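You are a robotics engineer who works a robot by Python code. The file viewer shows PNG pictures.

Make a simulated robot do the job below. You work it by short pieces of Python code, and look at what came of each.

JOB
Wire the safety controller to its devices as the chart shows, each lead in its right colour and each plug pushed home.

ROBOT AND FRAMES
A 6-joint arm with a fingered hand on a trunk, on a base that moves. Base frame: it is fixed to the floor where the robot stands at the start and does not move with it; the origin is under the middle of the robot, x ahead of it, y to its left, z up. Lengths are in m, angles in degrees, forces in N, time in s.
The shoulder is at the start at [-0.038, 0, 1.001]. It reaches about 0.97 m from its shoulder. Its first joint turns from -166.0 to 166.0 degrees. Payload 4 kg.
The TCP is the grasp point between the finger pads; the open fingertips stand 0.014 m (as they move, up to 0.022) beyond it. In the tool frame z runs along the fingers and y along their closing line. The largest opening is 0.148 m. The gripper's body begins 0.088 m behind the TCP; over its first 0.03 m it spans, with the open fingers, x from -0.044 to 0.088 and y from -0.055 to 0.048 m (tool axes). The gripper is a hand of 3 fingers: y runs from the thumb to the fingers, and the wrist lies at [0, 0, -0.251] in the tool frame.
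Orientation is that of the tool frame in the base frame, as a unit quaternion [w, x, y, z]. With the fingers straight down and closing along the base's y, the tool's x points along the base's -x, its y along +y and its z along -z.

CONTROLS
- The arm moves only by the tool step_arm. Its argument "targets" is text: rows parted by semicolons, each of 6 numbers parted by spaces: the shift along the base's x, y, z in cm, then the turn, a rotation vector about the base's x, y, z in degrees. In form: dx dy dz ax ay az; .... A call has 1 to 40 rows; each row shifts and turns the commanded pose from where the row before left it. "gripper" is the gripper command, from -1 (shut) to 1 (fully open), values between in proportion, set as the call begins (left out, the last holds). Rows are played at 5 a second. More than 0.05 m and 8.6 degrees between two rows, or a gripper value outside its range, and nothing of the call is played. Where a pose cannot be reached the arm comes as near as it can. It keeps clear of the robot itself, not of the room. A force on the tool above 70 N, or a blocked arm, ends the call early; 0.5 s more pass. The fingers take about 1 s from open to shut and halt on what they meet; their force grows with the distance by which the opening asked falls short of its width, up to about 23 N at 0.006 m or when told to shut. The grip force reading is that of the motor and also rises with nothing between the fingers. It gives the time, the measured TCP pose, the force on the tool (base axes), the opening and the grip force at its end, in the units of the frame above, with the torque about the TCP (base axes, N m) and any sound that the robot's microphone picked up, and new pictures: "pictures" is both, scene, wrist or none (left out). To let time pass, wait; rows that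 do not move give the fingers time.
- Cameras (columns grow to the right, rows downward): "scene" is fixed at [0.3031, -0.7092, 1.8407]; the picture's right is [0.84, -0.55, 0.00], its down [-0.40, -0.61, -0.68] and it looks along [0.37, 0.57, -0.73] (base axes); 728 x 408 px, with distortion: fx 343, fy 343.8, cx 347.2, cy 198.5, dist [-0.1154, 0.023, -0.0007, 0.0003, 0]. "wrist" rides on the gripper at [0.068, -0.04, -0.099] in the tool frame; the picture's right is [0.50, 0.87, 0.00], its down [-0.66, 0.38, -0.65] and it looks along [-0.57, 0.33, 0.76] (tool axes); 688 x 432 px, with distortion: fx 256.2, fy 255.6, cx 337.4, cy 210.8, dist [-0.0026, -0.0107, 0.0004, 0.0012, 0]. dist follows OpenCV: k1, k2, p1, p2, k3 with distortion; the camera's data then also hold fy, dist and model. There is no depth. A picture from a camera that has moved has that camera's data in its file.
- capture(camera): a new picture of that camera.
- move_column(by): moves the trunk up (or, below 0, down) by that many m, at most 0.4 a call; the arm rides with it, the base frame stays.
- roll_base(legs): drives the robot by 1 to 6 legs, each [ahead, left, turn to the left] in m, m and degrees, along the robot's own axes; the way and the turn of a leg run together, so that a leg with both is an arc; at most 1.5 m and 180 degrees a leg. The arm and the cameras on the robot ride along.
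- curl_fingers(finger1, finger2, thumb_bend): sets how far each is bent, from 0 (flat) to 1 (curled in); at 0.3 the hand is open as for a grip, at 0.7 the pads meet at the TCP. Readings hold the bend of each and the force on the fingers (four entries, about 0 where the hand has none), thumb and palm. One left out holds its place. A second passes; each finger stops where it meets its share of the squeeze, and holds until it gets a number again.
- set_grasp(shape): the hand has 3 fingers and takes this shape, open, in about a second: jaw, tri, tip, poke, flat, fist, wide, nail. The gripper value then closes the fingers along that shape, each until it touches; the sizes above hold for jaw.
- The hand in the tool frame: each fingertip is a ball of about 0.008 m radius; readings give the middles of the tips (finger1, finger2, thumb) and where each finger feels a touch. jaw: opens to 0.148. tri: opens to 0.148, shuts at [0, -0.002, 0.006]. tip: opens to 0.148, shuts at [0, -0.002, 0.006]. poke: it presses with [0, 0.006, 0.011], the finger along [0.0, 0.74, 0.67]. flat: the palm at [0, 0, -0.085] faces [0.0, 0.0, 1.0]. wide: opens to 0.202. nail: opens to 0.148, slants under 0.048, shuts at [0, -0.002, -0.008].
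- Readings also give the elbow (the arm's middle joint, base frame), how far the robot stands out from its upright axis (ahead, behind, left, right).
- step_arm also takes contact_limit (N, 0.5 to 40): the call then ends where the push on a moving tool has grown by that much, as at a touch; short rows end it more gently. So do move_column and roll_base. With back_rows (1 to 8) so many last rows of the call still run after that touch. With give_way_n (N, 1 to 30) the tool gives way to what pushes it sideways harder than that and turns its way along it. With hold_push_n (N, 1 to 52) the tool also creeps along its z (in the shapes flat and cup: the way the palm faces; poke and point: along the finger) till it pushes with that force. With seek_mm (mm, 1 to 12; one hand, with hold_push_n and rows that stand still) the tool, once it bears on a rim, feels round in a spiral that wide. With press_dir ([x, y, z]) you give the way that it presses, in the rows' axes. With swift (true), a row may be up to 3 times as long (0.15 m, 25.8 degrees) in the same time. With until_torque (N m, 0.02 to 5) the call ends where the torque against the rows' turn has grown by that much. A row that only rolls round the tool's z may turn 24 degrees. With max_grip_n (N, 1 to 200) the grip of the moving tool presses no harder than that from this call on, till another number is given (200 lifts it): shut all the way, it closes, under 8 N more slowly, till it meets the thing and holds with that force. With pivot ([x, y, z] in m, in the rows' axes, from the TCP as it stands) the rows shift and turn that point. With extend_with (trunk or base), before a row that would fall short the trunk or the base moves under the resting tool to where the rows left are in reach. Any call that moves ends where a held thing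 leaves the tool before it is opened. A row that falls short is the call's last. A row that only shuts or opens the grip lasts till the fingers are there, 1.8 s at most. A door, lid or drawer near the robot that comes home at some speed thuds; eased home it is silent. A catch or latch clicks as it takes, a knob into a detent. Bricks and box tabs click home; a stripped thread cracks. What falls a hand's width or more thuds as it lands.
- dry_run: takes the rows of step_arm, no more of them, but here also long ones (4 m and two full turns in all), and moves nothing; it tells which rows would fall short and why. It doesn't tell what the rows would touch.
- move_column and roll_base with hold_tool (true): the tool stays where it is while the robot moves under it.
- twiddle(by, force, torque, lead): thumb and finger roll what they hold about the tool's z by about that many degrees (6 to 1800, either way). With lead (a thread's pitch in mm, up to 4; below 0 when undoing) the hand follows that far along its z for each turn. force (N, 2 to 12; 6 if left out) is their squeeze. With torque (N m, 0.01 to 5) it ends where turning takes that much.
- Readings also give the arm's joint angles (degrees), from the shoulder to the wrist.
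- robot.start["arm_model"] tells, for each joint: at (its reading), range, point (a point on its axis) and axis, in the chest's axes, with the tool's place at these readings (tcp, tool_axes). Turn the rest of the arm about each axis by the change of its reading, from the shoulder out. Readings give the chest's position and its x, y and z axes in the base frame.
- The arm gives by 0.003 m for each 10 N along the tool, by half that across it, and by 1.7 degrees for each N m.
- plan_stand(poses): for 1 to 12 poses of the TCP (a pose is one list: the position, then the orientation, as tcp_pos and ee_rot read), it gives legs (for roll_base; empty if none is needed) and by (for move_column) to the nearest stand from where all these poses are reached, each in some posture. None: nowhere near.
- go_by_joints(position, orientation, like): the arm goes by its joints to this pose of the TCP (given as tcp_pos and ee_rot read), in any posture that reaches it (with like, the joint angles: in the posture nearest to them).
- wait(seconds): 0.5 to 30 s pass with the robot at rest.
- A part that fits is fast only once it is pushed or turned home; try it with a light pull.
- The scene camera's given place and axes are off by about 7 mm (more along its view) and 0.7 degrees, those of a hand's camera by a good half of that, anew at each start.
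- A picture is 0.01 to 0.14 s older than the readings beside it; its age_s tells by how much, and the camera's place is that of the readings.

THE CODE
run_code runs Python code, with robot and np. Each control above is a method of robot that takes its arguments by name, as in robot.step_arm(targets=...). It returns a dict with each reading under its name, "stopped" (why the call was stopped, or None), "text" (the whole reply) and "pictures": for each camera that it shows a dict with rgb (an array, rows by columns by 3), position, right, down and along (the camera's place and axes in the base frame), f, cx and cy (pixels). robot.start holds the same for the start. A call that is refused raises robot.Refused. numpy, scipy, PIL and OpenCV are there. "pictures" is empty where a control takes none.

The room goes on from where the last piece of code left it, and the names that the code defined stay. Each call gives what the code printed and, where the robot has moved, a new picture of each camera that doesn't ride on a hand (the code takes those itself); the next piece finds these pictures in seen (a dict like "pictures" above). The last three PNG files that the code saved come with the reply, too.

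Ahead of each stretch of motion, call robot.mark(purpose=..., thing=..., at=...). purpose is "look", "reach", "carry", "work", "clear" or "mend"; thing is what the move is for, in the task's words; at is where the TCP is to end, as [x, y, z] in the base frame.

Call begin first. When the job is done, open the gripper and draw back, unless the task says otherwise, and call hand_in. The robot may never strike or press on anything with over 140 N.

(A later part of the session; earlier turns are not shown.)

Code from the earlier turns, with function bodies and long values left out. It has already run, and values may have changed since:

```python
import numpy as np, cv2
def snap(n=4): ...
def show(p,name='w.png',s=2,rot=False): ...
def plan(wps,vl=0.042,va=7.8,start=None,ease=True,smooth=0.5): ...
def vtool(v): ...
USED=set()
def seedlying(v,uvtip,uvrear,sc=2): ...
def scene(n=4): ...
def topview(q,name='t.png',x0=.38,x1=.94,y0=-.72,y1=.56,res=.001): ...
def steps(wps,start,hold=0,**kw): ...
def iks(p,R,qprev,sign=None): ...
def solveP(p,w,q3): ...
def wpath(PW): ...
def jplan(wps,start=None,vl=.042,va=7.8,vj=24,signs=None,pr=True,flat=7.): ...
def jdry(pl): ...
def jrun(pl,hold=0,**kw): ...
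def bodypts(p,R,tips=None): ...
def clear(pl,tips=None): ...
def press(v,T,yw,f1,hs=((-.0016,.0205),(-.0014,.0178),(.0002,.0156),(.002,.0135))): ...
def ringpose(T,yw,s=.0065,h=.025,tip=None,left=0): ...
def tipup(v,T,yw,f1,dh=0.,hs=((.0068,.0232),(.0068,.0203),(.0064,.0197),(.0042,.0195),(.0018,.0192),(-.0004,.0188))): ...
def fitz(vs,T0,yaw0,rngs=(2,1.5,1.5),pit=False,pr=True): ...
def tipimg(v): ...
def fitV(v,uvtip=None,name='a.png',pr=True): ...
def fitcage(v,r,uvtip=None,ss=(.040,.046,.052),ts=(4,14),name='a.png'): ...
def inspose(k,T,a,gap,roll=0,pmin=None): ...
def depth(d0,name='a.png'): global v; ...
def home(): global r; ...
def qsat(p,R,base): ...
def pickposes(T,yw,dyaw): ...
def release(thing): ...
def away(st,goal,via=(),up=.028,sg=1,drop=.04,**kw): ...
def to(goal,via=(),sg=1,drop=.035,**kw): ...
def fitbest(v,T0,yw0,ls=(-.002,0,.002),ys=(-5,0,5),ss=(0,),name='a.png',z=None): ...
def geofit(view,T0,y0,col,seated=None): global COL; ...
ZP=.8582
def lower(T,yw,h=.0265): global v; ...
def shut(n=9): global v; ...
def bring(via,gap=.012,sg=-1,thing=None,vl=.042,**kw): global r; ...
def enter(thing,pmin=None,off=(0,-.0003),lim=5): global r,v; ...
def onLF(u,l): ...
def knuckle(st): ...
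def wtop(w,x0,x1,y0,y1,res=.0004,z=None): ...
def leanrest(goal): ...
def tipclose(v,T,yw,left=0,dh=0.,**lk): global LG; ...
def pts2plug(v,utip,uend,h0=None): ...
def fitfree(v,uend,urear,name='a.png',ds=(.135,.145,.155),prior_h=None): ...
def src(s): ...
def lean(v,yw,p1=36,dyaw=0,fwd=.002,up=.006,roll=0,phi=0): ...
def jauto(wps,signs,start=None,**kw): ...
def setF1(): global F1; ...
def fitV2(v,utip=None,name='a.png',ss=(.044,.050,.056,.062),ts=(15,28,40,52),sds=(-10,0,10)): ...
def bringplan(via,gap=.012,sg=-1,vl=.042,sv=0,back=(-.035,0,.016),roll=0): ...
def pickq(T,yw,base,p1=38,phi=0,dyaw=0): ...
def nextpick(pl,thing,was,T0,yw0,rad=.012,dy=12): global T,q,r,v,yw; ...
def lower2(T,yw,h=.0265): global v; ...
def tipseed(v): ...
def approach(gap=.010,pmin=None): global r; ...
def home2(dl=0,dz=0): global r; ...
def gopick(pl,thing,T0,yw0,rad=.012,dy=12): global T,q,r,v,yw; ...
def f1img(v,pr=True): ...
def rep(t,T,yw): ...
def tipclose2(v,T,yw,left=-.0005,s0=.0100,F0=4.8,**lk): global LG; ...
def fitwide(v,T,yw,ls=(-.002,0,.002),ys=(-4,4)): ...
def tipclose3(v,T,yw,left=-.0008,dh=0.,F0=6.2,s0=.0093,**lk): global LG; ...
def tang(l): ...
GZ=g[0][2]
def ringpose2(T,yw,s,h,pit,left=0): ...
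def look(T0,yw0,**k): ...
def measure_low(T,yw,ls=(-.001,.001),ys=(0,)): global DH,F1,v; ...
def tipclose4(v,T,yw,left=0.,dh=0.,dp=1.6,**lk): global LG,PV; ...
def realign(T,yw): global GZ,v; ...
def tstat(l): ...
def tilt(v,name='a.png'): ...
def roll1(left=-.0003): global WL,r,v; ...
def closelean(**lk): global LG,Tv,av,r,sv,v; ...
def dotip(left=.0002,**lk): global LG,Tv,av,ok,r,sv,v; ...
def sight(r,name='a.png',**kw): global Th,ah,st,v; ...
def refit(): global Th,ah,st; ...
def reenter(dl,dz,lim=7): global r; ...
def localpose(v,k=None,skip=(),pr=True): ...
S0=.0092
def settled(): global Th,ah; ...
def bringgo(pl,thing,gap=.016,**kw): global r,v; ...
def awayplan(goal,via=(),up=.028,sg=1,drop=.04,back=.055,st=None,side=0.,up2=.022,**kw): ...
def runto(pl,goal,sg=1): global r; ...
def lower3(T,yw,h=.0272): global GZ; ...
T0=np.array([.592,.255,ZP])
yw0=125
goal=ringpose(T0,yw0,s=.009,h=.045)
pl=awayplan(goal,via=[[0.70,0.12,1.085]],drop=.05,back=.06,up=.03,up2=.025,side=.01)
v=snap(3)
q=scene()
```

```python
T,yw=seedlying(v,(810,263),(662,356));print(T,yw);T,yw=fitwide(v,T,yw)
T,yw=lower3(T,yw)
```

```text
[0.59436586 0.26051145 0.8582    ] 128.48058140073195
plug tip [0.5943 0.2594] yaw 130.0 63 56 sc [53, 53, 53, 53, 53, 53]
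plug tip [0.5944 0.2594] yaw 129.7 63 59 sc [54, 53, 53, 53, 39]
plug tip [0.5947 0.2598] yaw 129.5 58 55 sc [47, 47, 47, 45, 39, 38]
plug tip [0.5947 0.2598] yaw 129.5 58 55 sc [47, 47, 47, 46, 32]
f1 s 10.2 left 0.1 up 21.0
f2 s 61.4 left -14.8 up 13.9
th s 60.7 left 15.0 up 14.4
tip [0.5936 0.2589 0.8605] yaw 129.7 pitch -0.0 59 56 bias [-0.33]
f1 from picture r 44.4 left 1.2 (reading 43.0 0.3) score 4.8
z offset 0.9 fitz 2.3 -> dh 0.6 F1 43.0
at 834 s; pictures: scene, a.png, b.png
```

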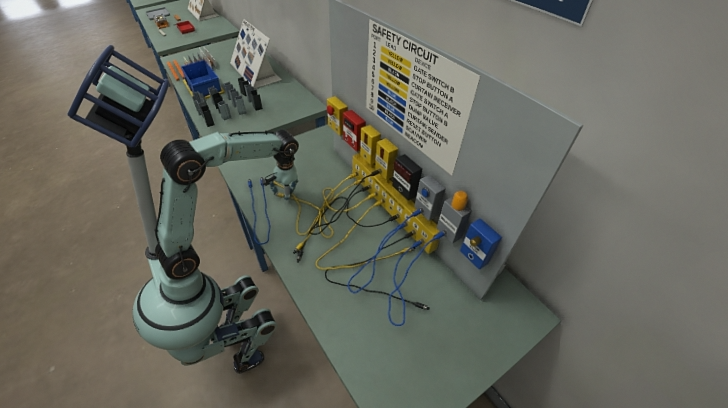

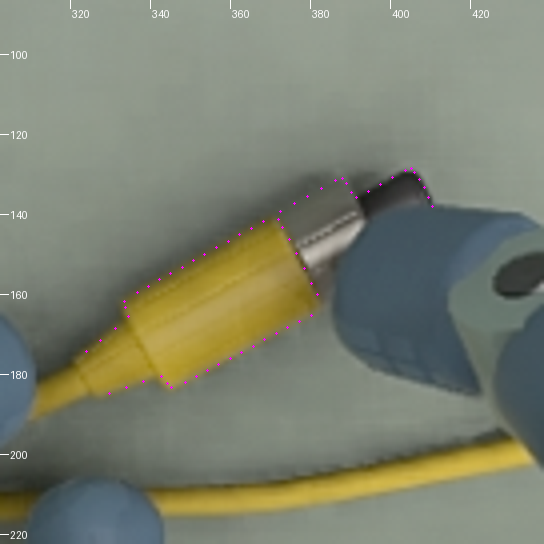

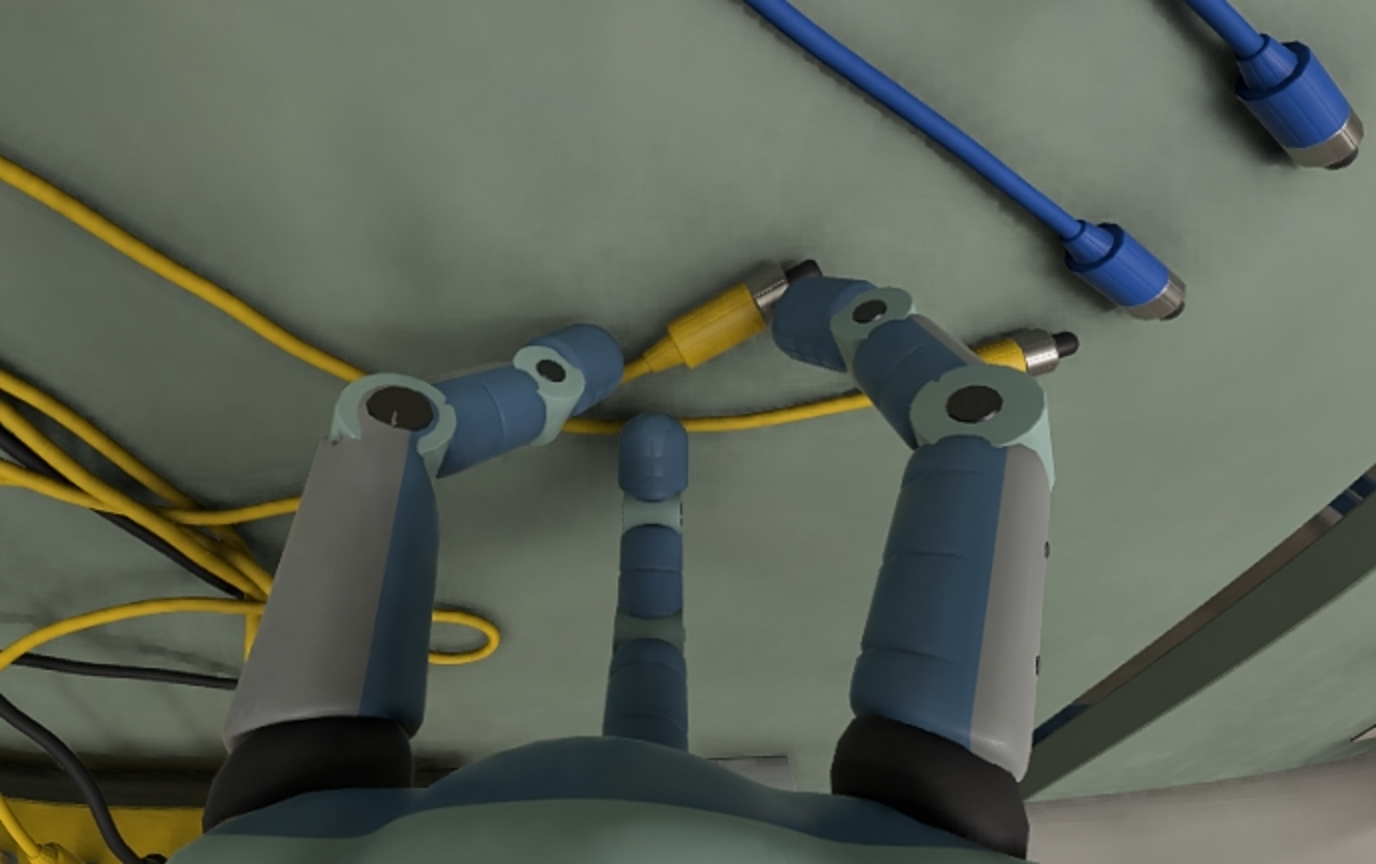

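```python
g=ringpose(T,yw,.0036,.017);pl=lean(g,yw,34,up=.007,fwd=0.);clear(pl,v['tips']);print(pickq(T,yw,(0.195,0.149),34,0))
dotip(left=0.,p1=34,phi=-3,up=.007,fwd=0.)
```

```text
max x [0.704, 0.723, 0.742, 0.76, 0.776, 0.791, 0.804, 0.81] 
lowest mm [0, 1, 1, 2, 2, 3, 3, 4]
([[-8, 3, 99, 4, 68, -64]], [[9, 26, 78, 37, 107, -83], [9, 26, 78, -143, -107, 97]])
n 13 q end [ 10.  26.  79.  38. 106. -86.] min [ -7.   3.  79.   4.  68. -86.] max [ 10.  26.  98.  38. 106. -64.] maxstep [4. 4. 3. 6. 6. 5.] err 0.000
dry: every row is in reach
moved | t 838.1 None err mm 2.1 deg 0.5 q [10.2, 25.6, 0.0, 79.6, 37.6, 105.7, -86.7] F [0.6, -0.9, -0.8] ff [0.1, 0.0, 0.0, 0.0, 0.0, 0.1] []
835.0 [5.1, 0.0, 0.0, 0.0, 0.0, 0.0] h [18.7 12.2 12.7] s 1.7 l 1.1 back 22 left -10 d 6.0
836.0 [5.6, 0.0, 0.1, 0.0, 0.1, 0.0] h [18.5 14.5 13.9] s 1.5 l 0.6 back 26 left -1 d 5.6
True
in V: s 48.2 left 1.2 above 10.4 tilt 30.2 side 4.1 low 20.2 world pitch -4 sc [79, 78, 78, 78, 77]
at 838 s; pictures: scene, b.png, a.png
```

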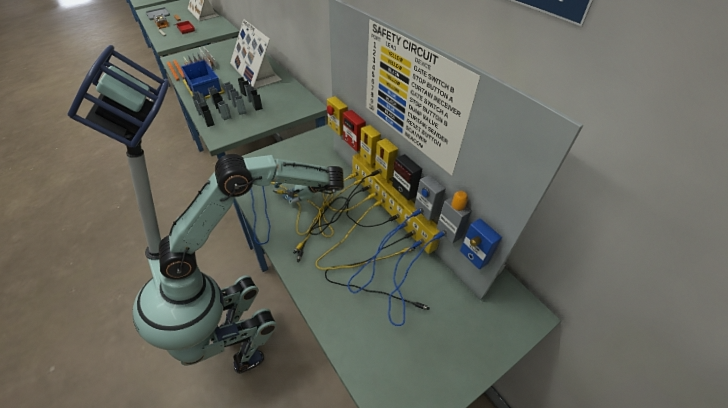

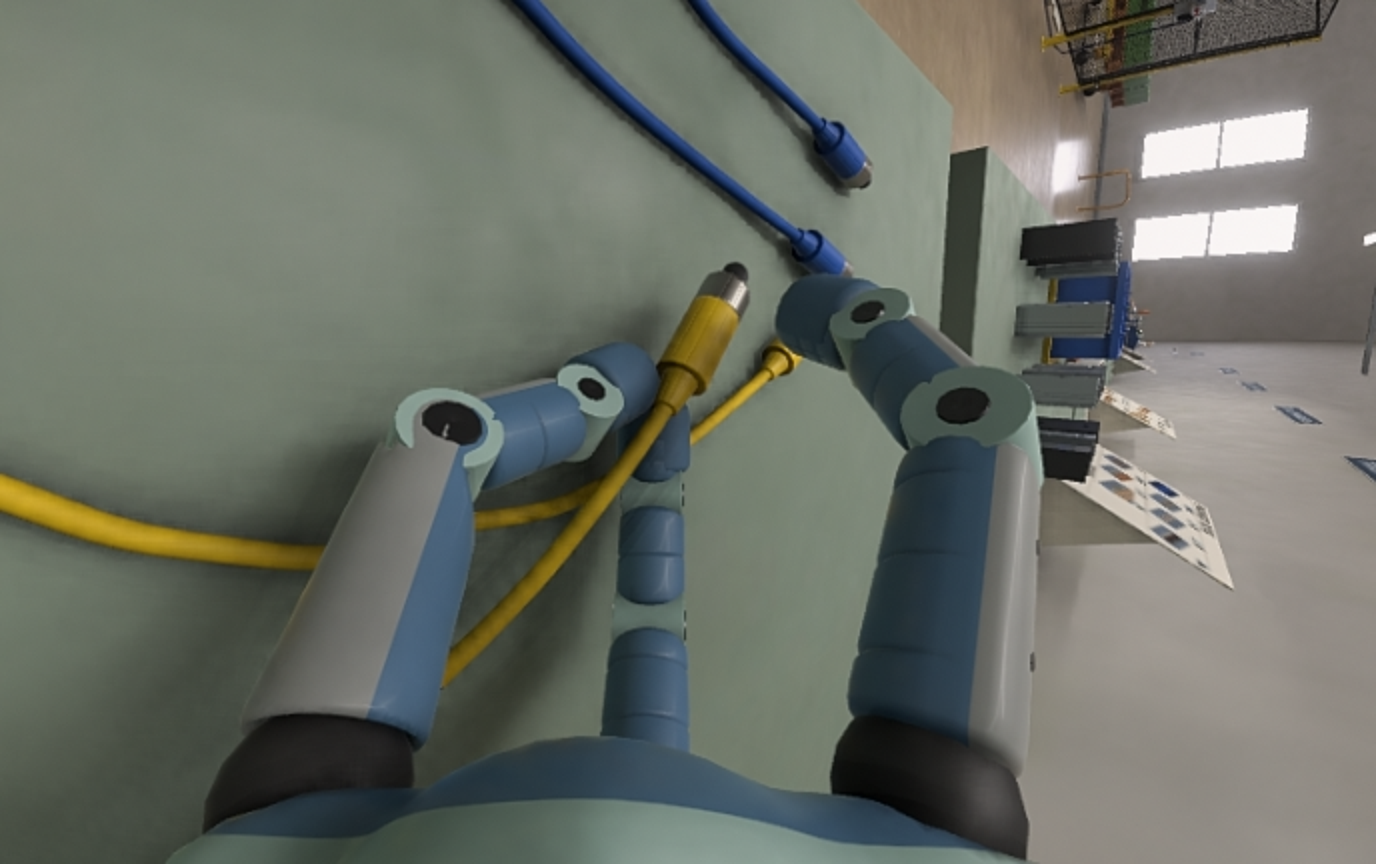

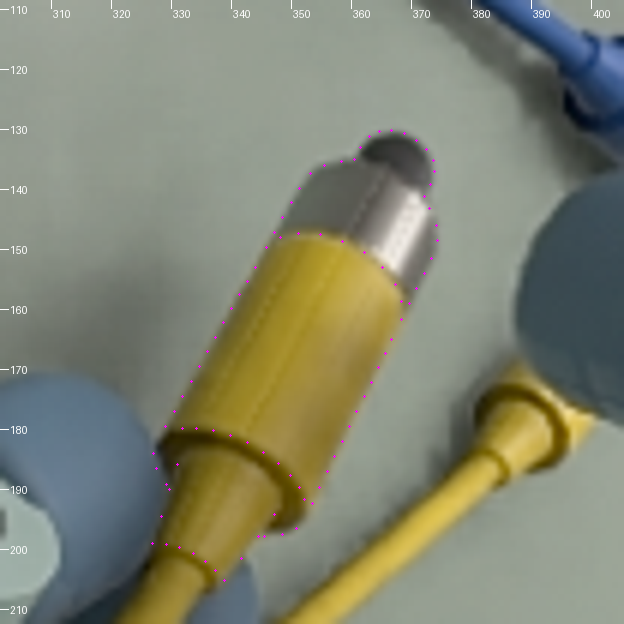

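```python
r=shut(12);Th,ah=fitcage(v,r)
k='gateB';p,R=vtool(v)
pl=bringplan([list(p+[0.0,.0,.045]),[0.66,0.21,1.02],[0.73,0.18,1.075]],gap=.016,vl=.045,back=(-.035,0,.02))
print([np.round(x[0],3).tolist() for x in pl[0]])
```

```text
840.6 [5.5, 0.0, 0.0, 0.0, 0.0, 0.0] [[0.0146, 0.0092, 0.0041], [-0.0037, 0.004, 0.0058], [0.0003, -0.0039, 0.0052]] [-0.3, 1.0, -0.1] 9.5
cage: tip [0.0105 0.0014 0.0509] tilt 2.2 side 4.9 s 45.4 off l -0.9 h -0.6 sc [(42, 45), (42, 45), (40, 50), (39, 51), (27, 44)]
rows 23 q end [ -5.   0. 117.  16. -40.  47.] J4 [37, 36, 35, 34, 33, 32, 31, 30, 29, 28, 27, 25, 24, 23, 22, 21, 21, 21, 21, 19, 18, 16, 16] J5 [103, 98, 93, 87, 82, 76, 70, 64, 58, 51, 45, 38, 31, 24, 17, 10, 2, -6, -14, -23, -32, -40, -40] J6 range -84.0 47.0 pitch [37, 42, 48, 53, 57, 60, 62, 61, 59, 56, 51, 47, 42, 37, 32, 27, 23, 19, 15, 11, 6, 2, 2]
max x [0.794, 0.773, 0.75, 0.726, 0.703, 0.697, 0.695, 0.693, 0.69, 0.686, 0.684, 0.687, 0.699, 0.713, 0.725, 0.738, 0.752, 0.767, 0.782, 0.798, 0.814, 0.834, 0.852] 
lowest mm [16, 28, 40, 53, 65, 78, 91, 105, 119, 133, 147, 158, 163, 168, 174, 180, 182, 178, 170, 162, 153, 138, 136]
[[0.629, 0.218, 0.882], [0.629, 0.218, 0.894], [0.629, 0.218, 0.907], [0.63, 0.218, 0.919], [0.633, 0.217, 0.932], [0.637, 0.216, 0.945], [0.641, 0.215, 0.958], [0.645, 0.214, 0.972], [0.649, 0.213, 0.986], [0.654, 0.212, 1.001], [0.66, 0.21, 1.015], [0.669, 0.206, 1.026], [0.681, 0.201, 1.036], [0.693, 0.196, 1.046], [0.705, 0.191, 1.056], [0.718, 0.185, 1.065], [0.732, 0.179, 1.07], [0.747, 0.171, 1.067], [0.763, 0.162, 1.06], [0.78, 0.155, 1.052], [0.797, 0.152, 1.043], [0.818, 0.152, 1.034], [0.835, 0.152, 1.032]]
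at 841 s; pictures: scene, b.png, a.png
```

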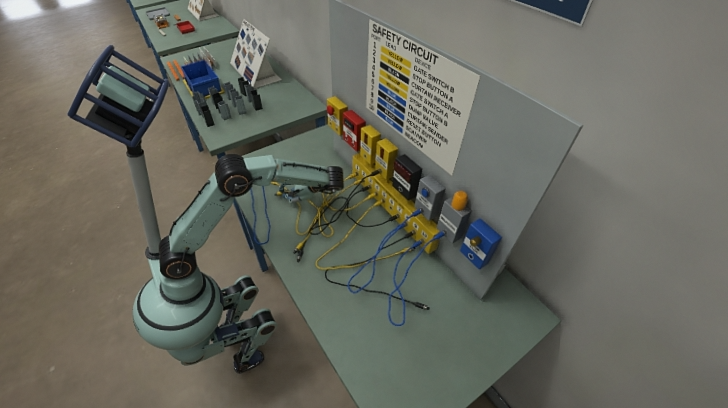

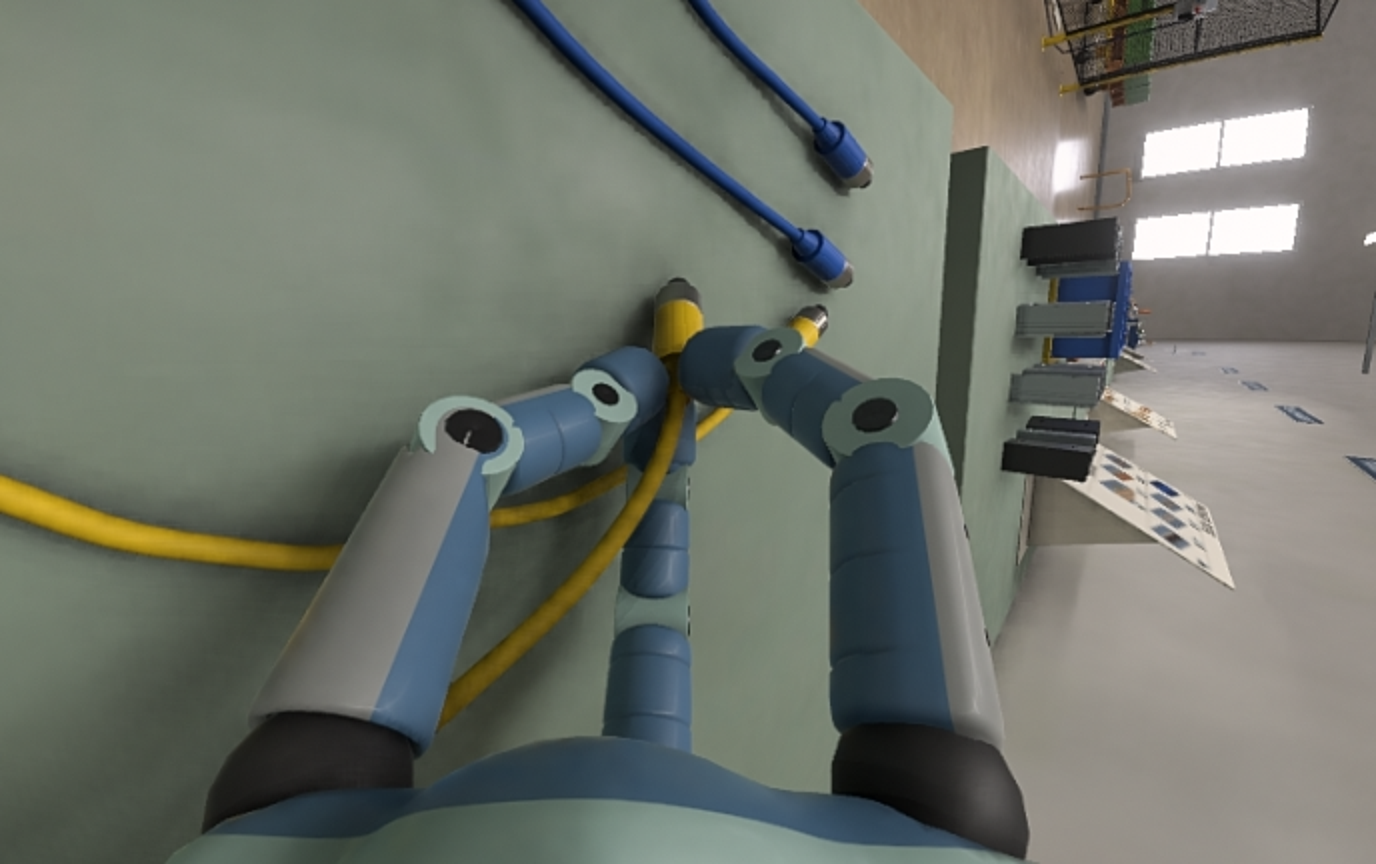

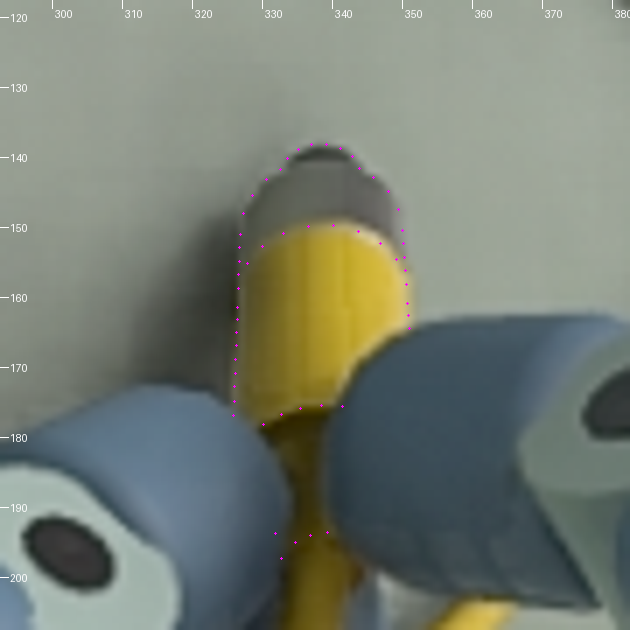

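```python
e=bringgo(pl,'yellow lead to gate switch B');q=scene();topview(q,'t.png')
```

```text
moved | t 845.8 None err mm 1.7 deg 0.5 q [-4.3, -0.1, 0.0, 117.3, 15.0, -40.0, 47.7] F [-1.6, -0.6, -0.8] ff [7.5, 0.0, 0.0, 0.0, 0.0, 0.0] []
tip tool [ 0.0104 -0.0013  0.0511] uv [334.6 141.4] tilt 0.6 side 7.6 s 0.0461 pinch-axis l -0.9 h -0.8 sc 41.1 50 bias [0.01]
holes ['gateA', 'gateB'] shift [ 0.3 -0.7 -0.2] [ 0.01  0.   -0.01] maxres 0.7
ring shift mm [ 0.09  0.1  -0.23] pts [48, 39] score 287
nose rel. hole: in -17.2 left 2.5 up -2.2 mm; axis left 3.1 up -1.5 deg
at 849 s; pictures: scene, b.png, a.png, t.png
```

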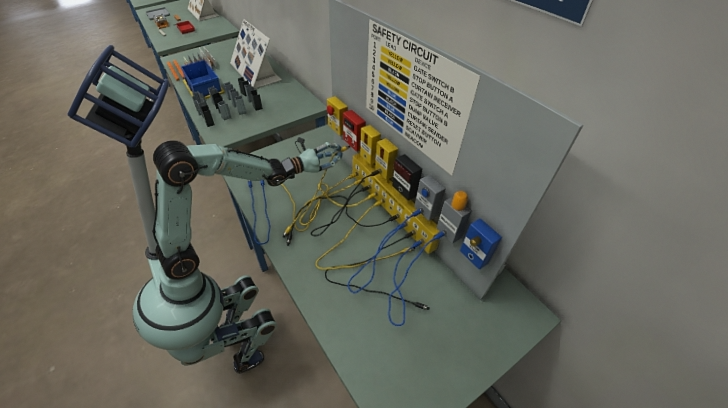

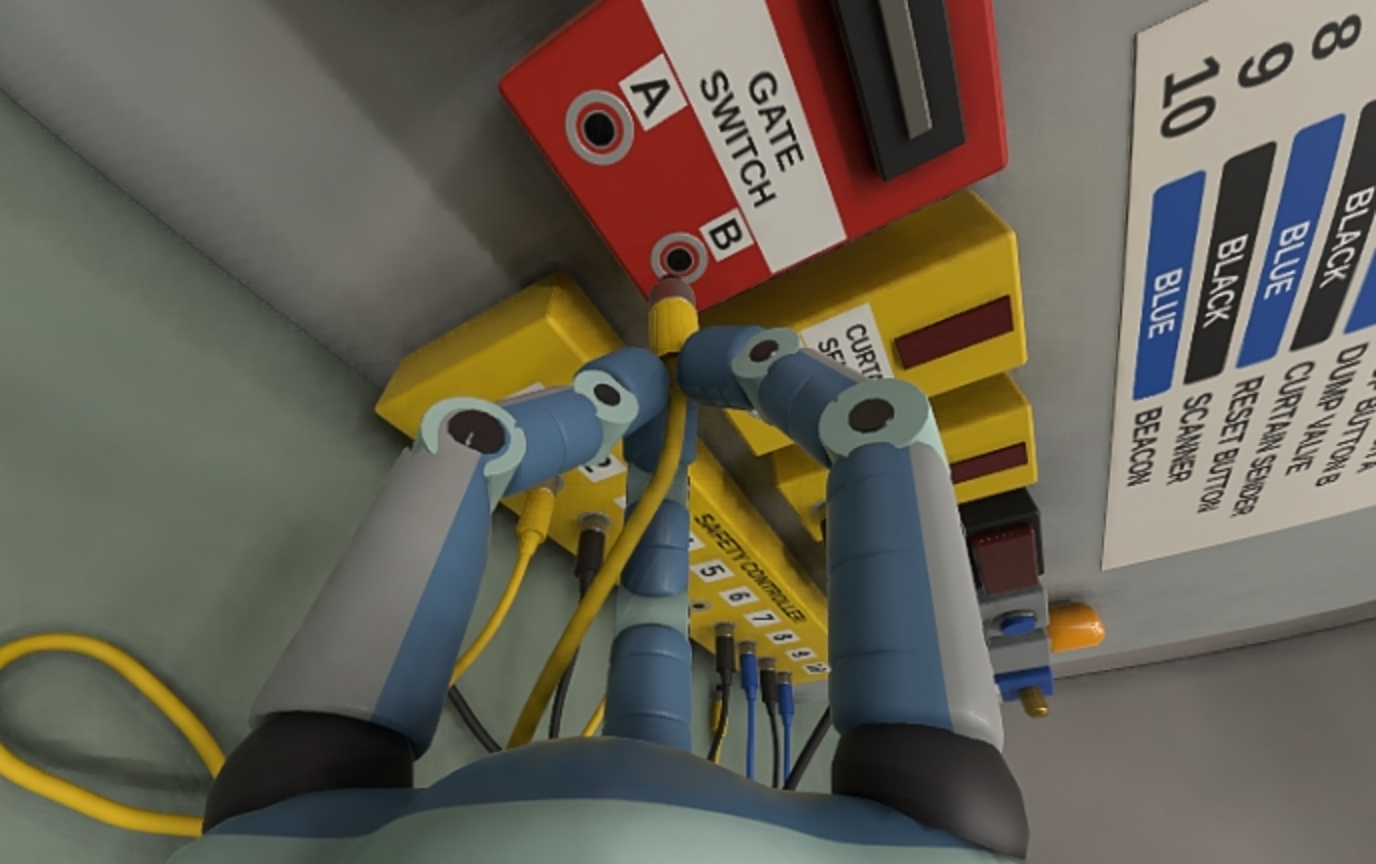

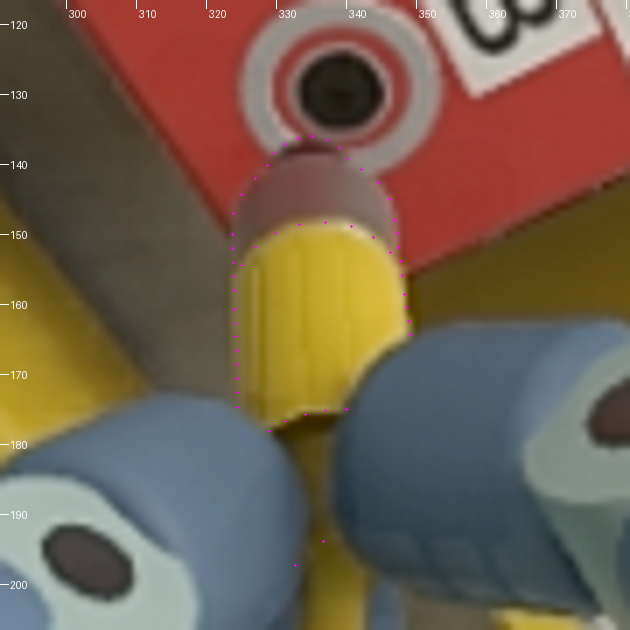

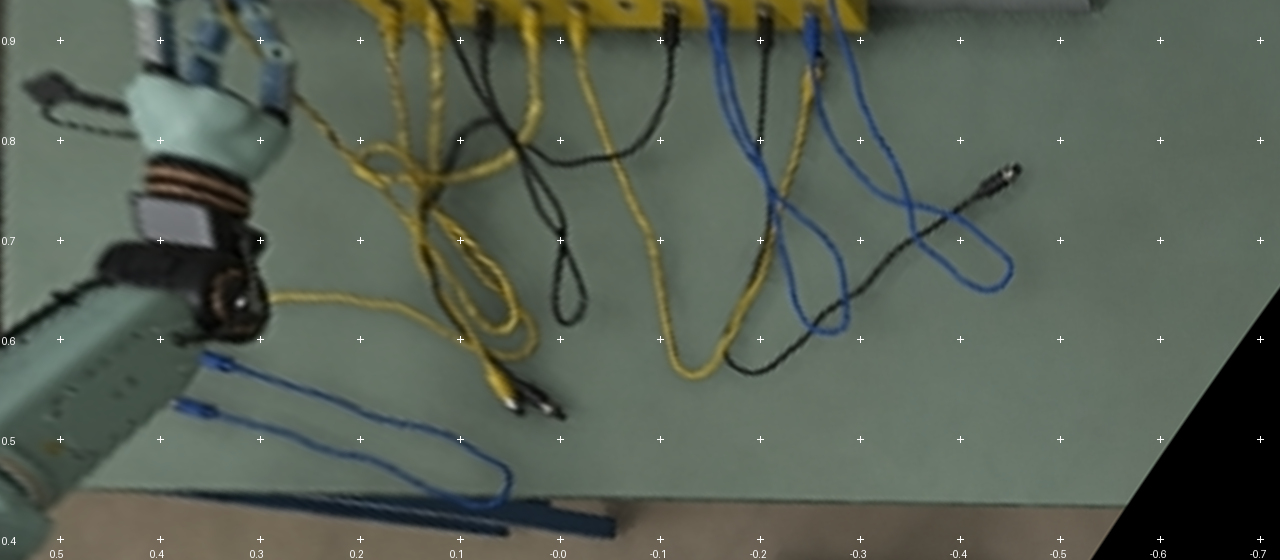

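```python
x_=enter('yellow lead into gate switch B',None,off=(0,0),lim=6)
```

```text
push 1 | t 851.2 stop True F [1.0, 0.2, 0.0] ff [7.9, 0.0, 0.0, 0.0, 0.0, 0.1] []
holes ['gateA'] shift [-0.4 -0.9 -0.5] [-0.  0. -0.] maxres 0.9
nose rel. hole: in 0.6 left 0.5 up 0.9 mm; axis left -0.1 up 0.1 deg
in socket: depth 4.2 left 0.0 up 0.1 mm, axis left 2.7 up 0.5, sc 34.8 n 46
   f1 s 51.4 left 3.0 up 9.4  to face 47.3
   f2 s 50.7 left -2.6 up -7.2  to face 46.2
   th s 49.3 left 4.7 up -8.8  to face 45.2
at 852 s; pictures: scene, a.png
```

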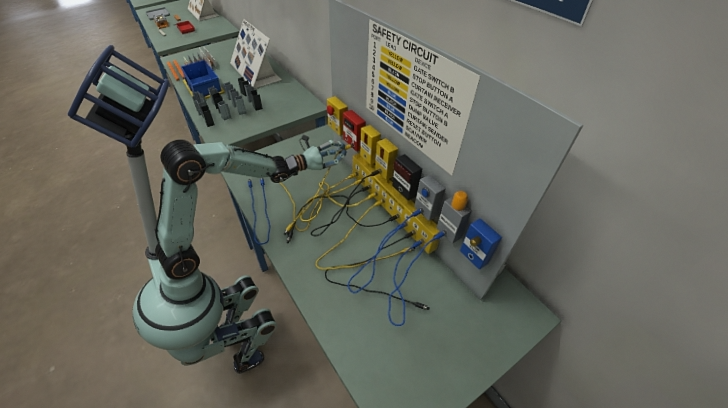

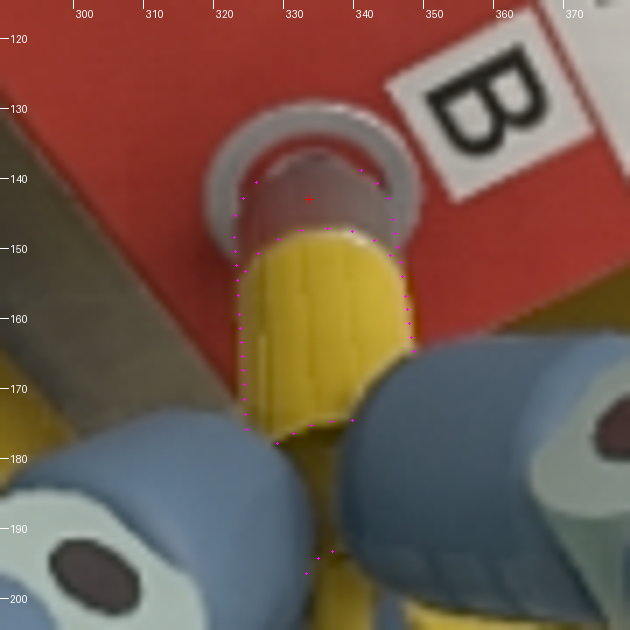

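```python
ok=home2(0,0)
if ok:
    r=release('yellow lead in gate switch B');q=scene();topview(q,'t.png');v=snap(3);show(v,'b.png')
```

```text
push 2 | t 854.8 stop True F [-3.7, -0.5, -0.9] ff [9.1, 0.0, 0.0, 0.0, 0.1, 0.0] ['heard: snap']
pull -4.4 mm [5.4, -0.1, 0.8] [7.9, 0.0, 0.0, 0.1, 0.0, 0.0]
holes ['gateA'] shift [0.4 0.5 0.7] [ 0. -0.  0.] maxres 0.7
nose rel. hole: in 5.5 left 0.3 up 0.5 mm; axis left -0.2 up 0.1 deg
in socket: depth 8.1 left 0.3 up 0.1 mm, axis left 1.9 up 0.4, sc 34.8 n 46
   f1 s 49.3 left 3.2 up 9.9  to face 41.4
   f2 s 49.4 left -4.4 up -7.2  to face 41.2
   th s 49.4 left 4.1 up -8.5  to face 41.4
HOLDS
opened [0.54, 0.65, 0.65] [0.0, -0.7, 0.7] [0.1, 0.0, 0.0, 0.0, 0.0, 0.0]
at 859 s; pictures: scene, a.png, t.png, b.png
```

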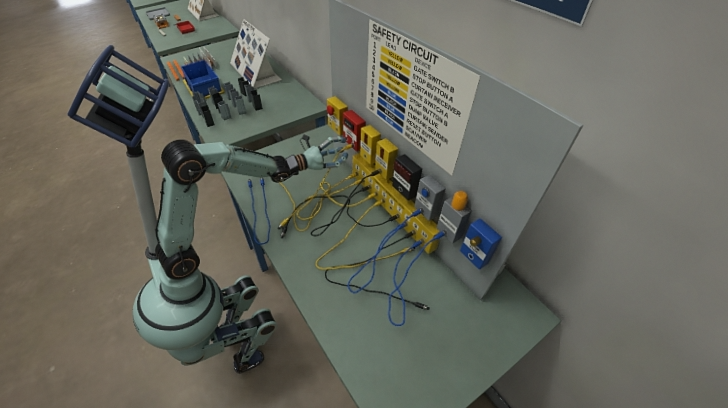

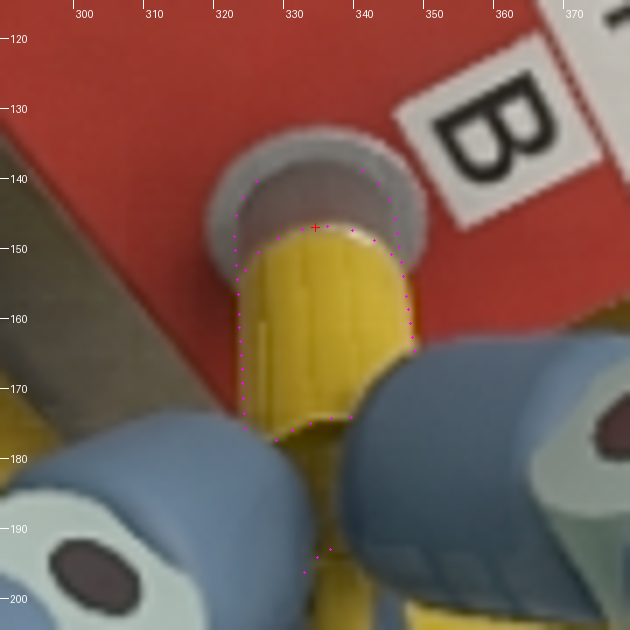

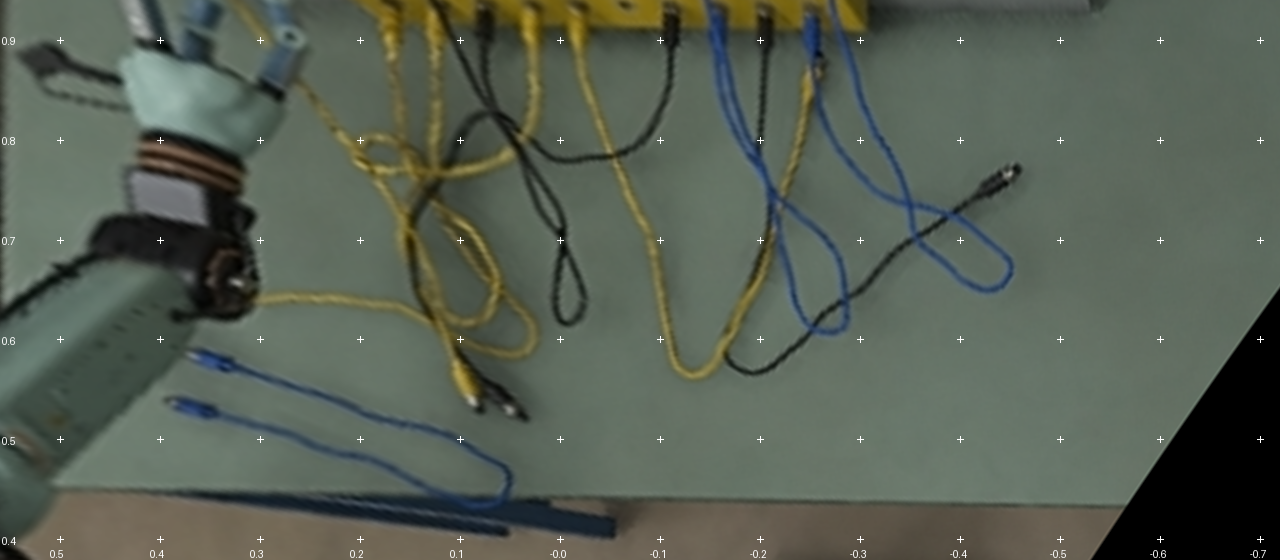

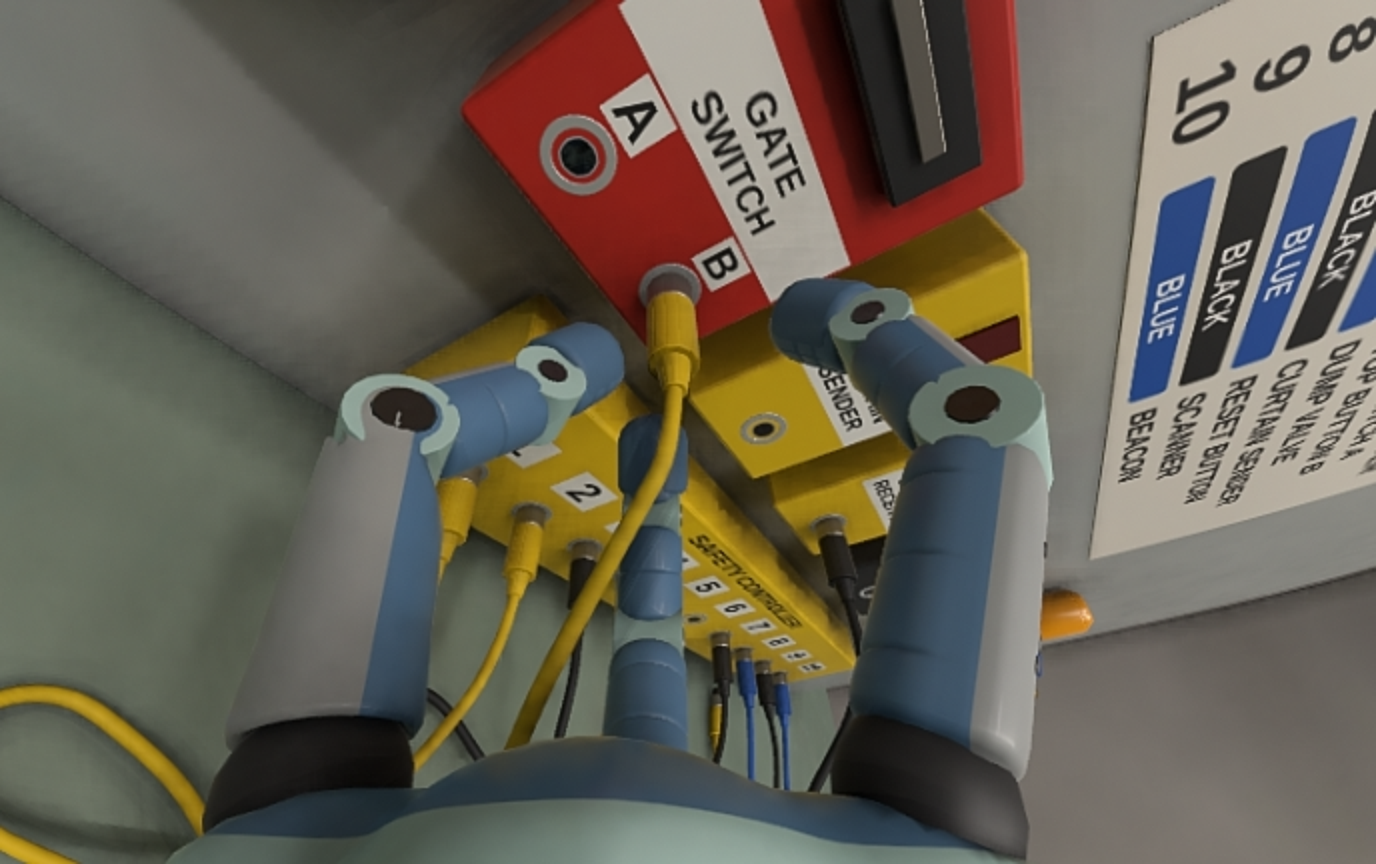

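```python
COL='yellow';T0=np.array([.612,.348,ZP]);yw0=108
print(pickq(T0,yw0,(0.195,0.149),35,0))
goal=ringpose(T0,yw0,s=.009,h=.045)
pl=awayplan(goal,via=[[0.71,0.25,1.075]],drop=.05,back=.06,up=.03,up2=.02,side=.012)
```

```text
([[-18, 5, 97, 3, 65, -32]], [[5, 16, 96, 50, 86, -72], [5, 16, 96, -130, -86, 108]])
rows 22 q end [-17.   3.  94.   3.  69. -32.] J4 [24, 23, 21, 20, 18, 18, 18, 18, 18, 17, 16, 15, 14, 12, 11, 10, 9, 7, 6, 5, 4, 3] J5 [-40, -33, -27, -20, -14, -8, -2, 4, 9, 15, 20, 25, 30, 35, 40, 44, 49, 53, 58, 63, 67, 69] J6 range -32.0 40.0 pitch [0, 3, 6, 9, 13, 16, 20, 23, 26, 30, 35, 40, 44, 49, 54, 59, 63, 68, 73, 78, 82, 82]
max x [0.871, 0.852, 0.833, 0.816, 0.801, 0.787, 0.772, 0.757, 0.742, 0.73, 0.719, 0.71, 0.702, 0.694, 0.688, 0.686, 0.684, 0.683, 0.684, 0.689, 0.693, 0.696] 
lowest mm [151, 173, 183, 187, 187, 187, 186, 187, 186, 180, 169, 157, 143, 130, 116, 104, 91, 79, 65, 51, 35, 28]
[[0.852, 0.152, 1.05], [0.833, 0.156, 1.067], [0.811, 0.162, 1.076], [0.792, 0.172, 1.08], [0.775, 0.186, 1.08], [0.76, 0.201, 1.079], [0.745, 0.216, 1.078], [0.73, 0.23, 1.077], [0.716, 0.243, 1.074], [0.705, 0.253, 1.065], [0.695, 0.259, 1.051], [0.685, 0.265, 1.036], [0.676, 0.27, 1.021], [0.667, 0.275, 1.007], [0.658, 0.281, 0.993], [0.649, 0.286, 0.979], [0.641, 0.291, 0.966], [0.633, 0.295, 0.952], [0.629, 0.298, 0.937], [0.628, 0.298, 0.921], [0.628, 0.298, 0.904], [0.628, 0.298, 0.896]]
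at 861 s; pictures: scene
```

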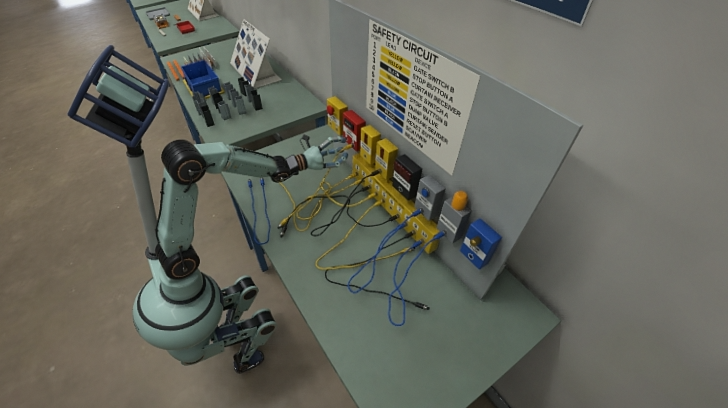

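```python
robot.mark(purpose='reach',thing='yellow lead of port 2',at=list(map(float,goal[0])))
r=runto(pl,goal);setF1();v=snap(3);show(v,'b.png');q=scene();topview(q,'t.png')
```

```text
moved | t 866.2 None err mm 2.2 deg 0.2 q [-17.2, 2.9, 0.0, 94.7, 3.3, 69.4, -32.6] F [0.5, 0.8, -0.3] ff [0.0, 0.0, 0.1, 0.0, 0.0, 0.0] []
at 866 s; pictures: scene, b.png, t.png
```

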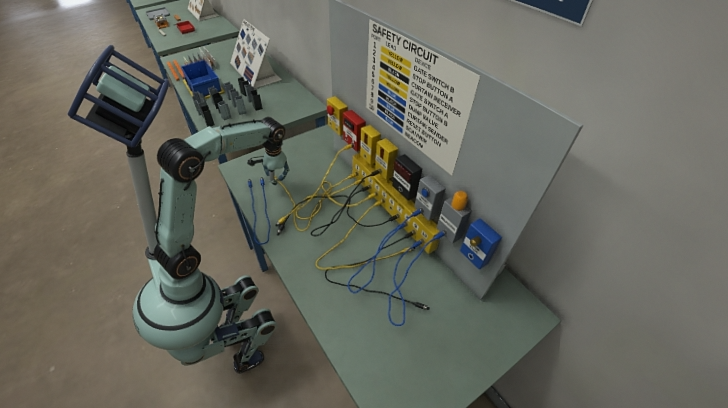

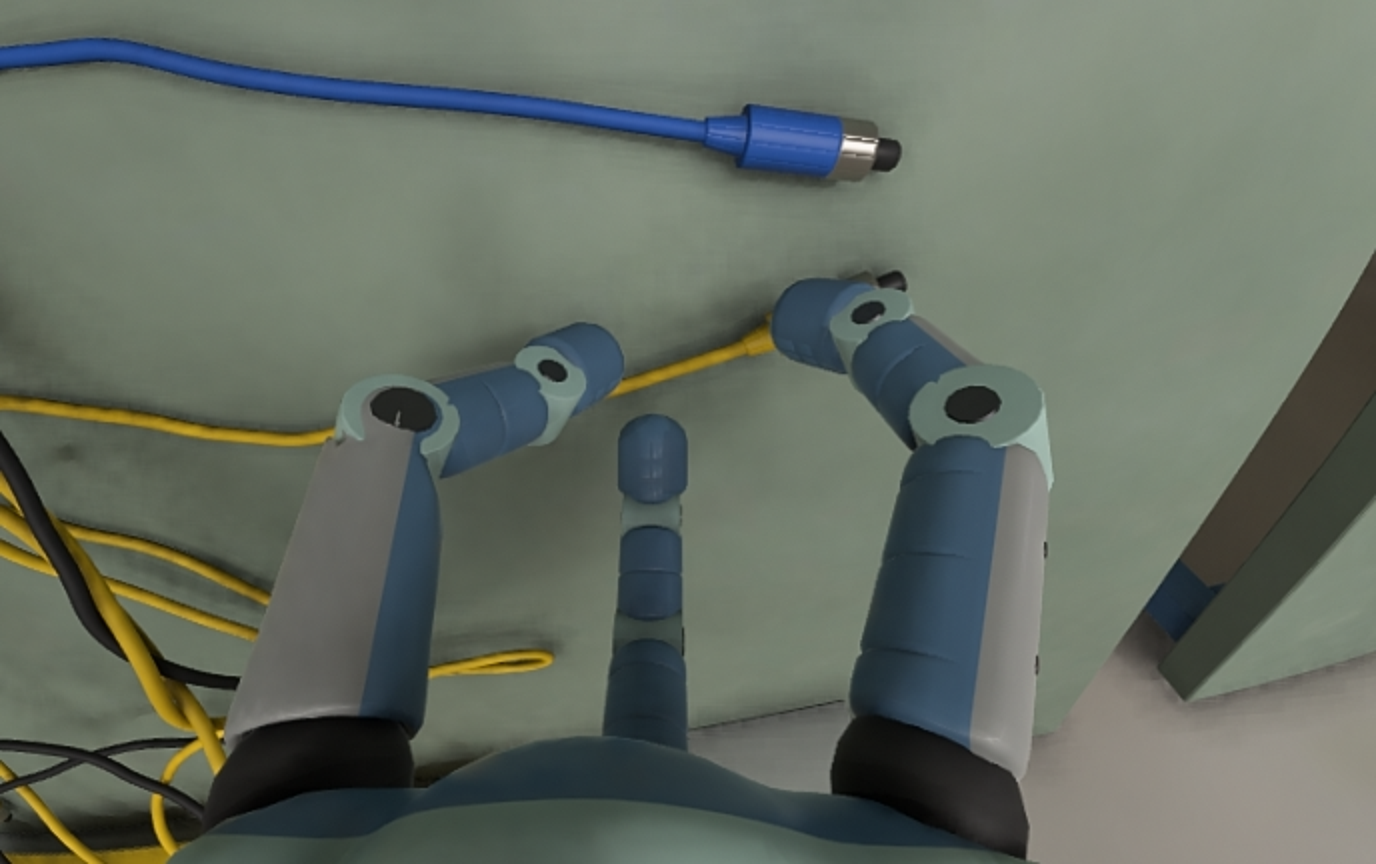

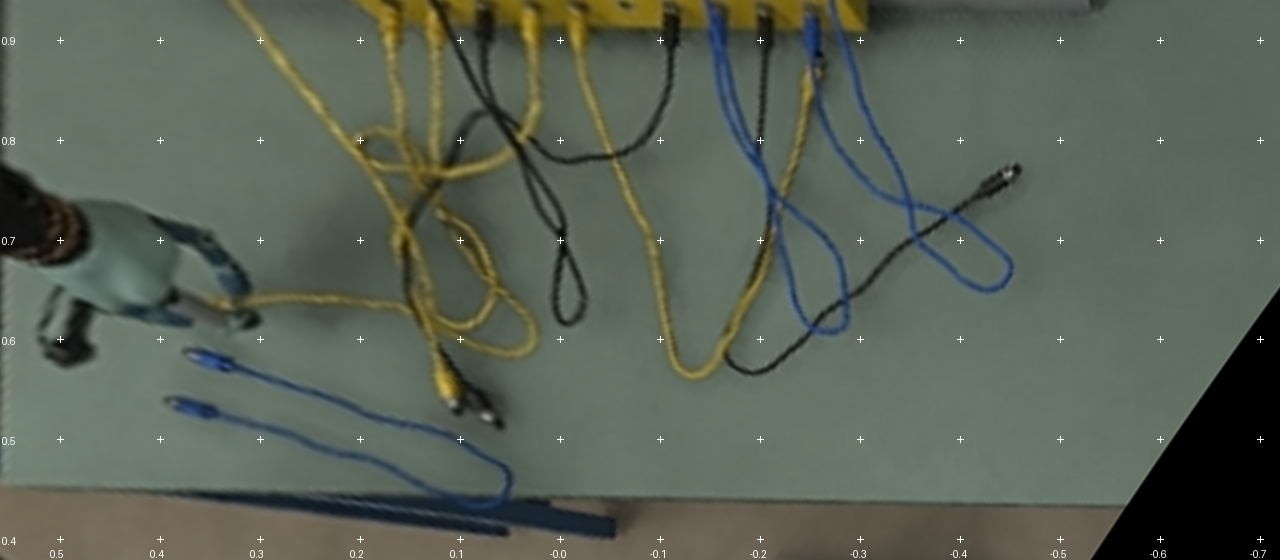

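```python
T,yw=seedlying(v,(905,278),(742,349));print(T,yw);T,yw=fitwide(v,T,yw,ls=(-.001,.001),ys=(-3,3))
```

```text
[0.62720341 0.38253304 0.8582    ] 102.64093796078664
plug tip [0.628  0.3811] yaw 102.2 33 32 sc [29, 29, 29, 29, 29, 29]
plug tip [0.628  0.3811] yaw 102.2 33 32 sc [29, 29, 29, 29, 28]
at 866 s; pictures: a.png
```

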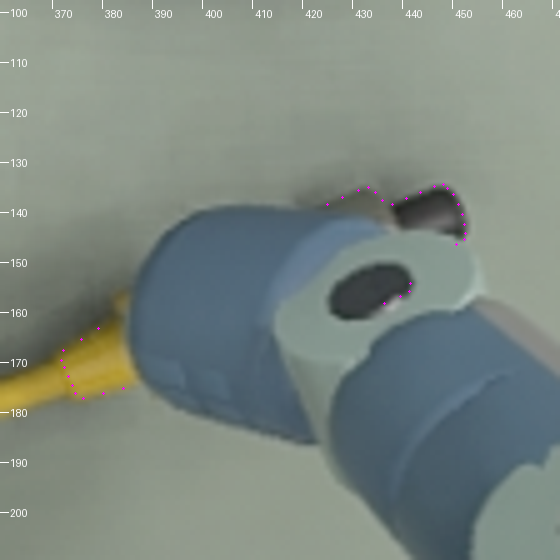

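```python
def lower4(T,yw,h=.0272):
    global GZ,r
    g=ringpose(T,yw,s=S0+.0003,h=h);p,R=vtool(v);d=p-g[0];GZ=g[0][2]
    robot.mark(purpose='reach',thing='%s lead'%COL,at=list(map(float,g[0])))
    a=plan([(g[0]+[d[0]*.15,d[1]*.15,min(.024,d[2]*.8)],g[1]),(g[0]+[0,0,.009],g[1])],vl=.02,va=6,start=(p,R));pl=(a[0]+[(g[0]+[0,0,.0035],g[1]),g],a[1])
    r=steps(pl[0],pl[1],hold=1)
    return measure_low(T,yw,ls=(-.002,0,.002))
T,yw=lower4(T,yw)
```

```text
plug tip [0.6279 0.3814] yaw 101.8 61 57 sc [52, 52, 50, 49, 47, 47]
plug tip [0.6279 0.3814] yaw 101.8 61 57 sc [52, 52, 51, 38, 38]
f1 s 9.9 left -0.5 up 18.5
f2 s 60.4 left -15.5 up 12.6
th s 60.6 left 14.7 up 12.7
tip [0.628  0.3815 0.8581] yaw 101.8 pitch -0.0 61 57 bias [0.05]
f1 from picture r 44.4 left 1.2 (reading 42.4 -0.2) score 4.9
z offset -0.7 fitz -0.1 -> dh -0.8 F1 42.7
at 868 s; pictures: scene, a.png, b.png
```

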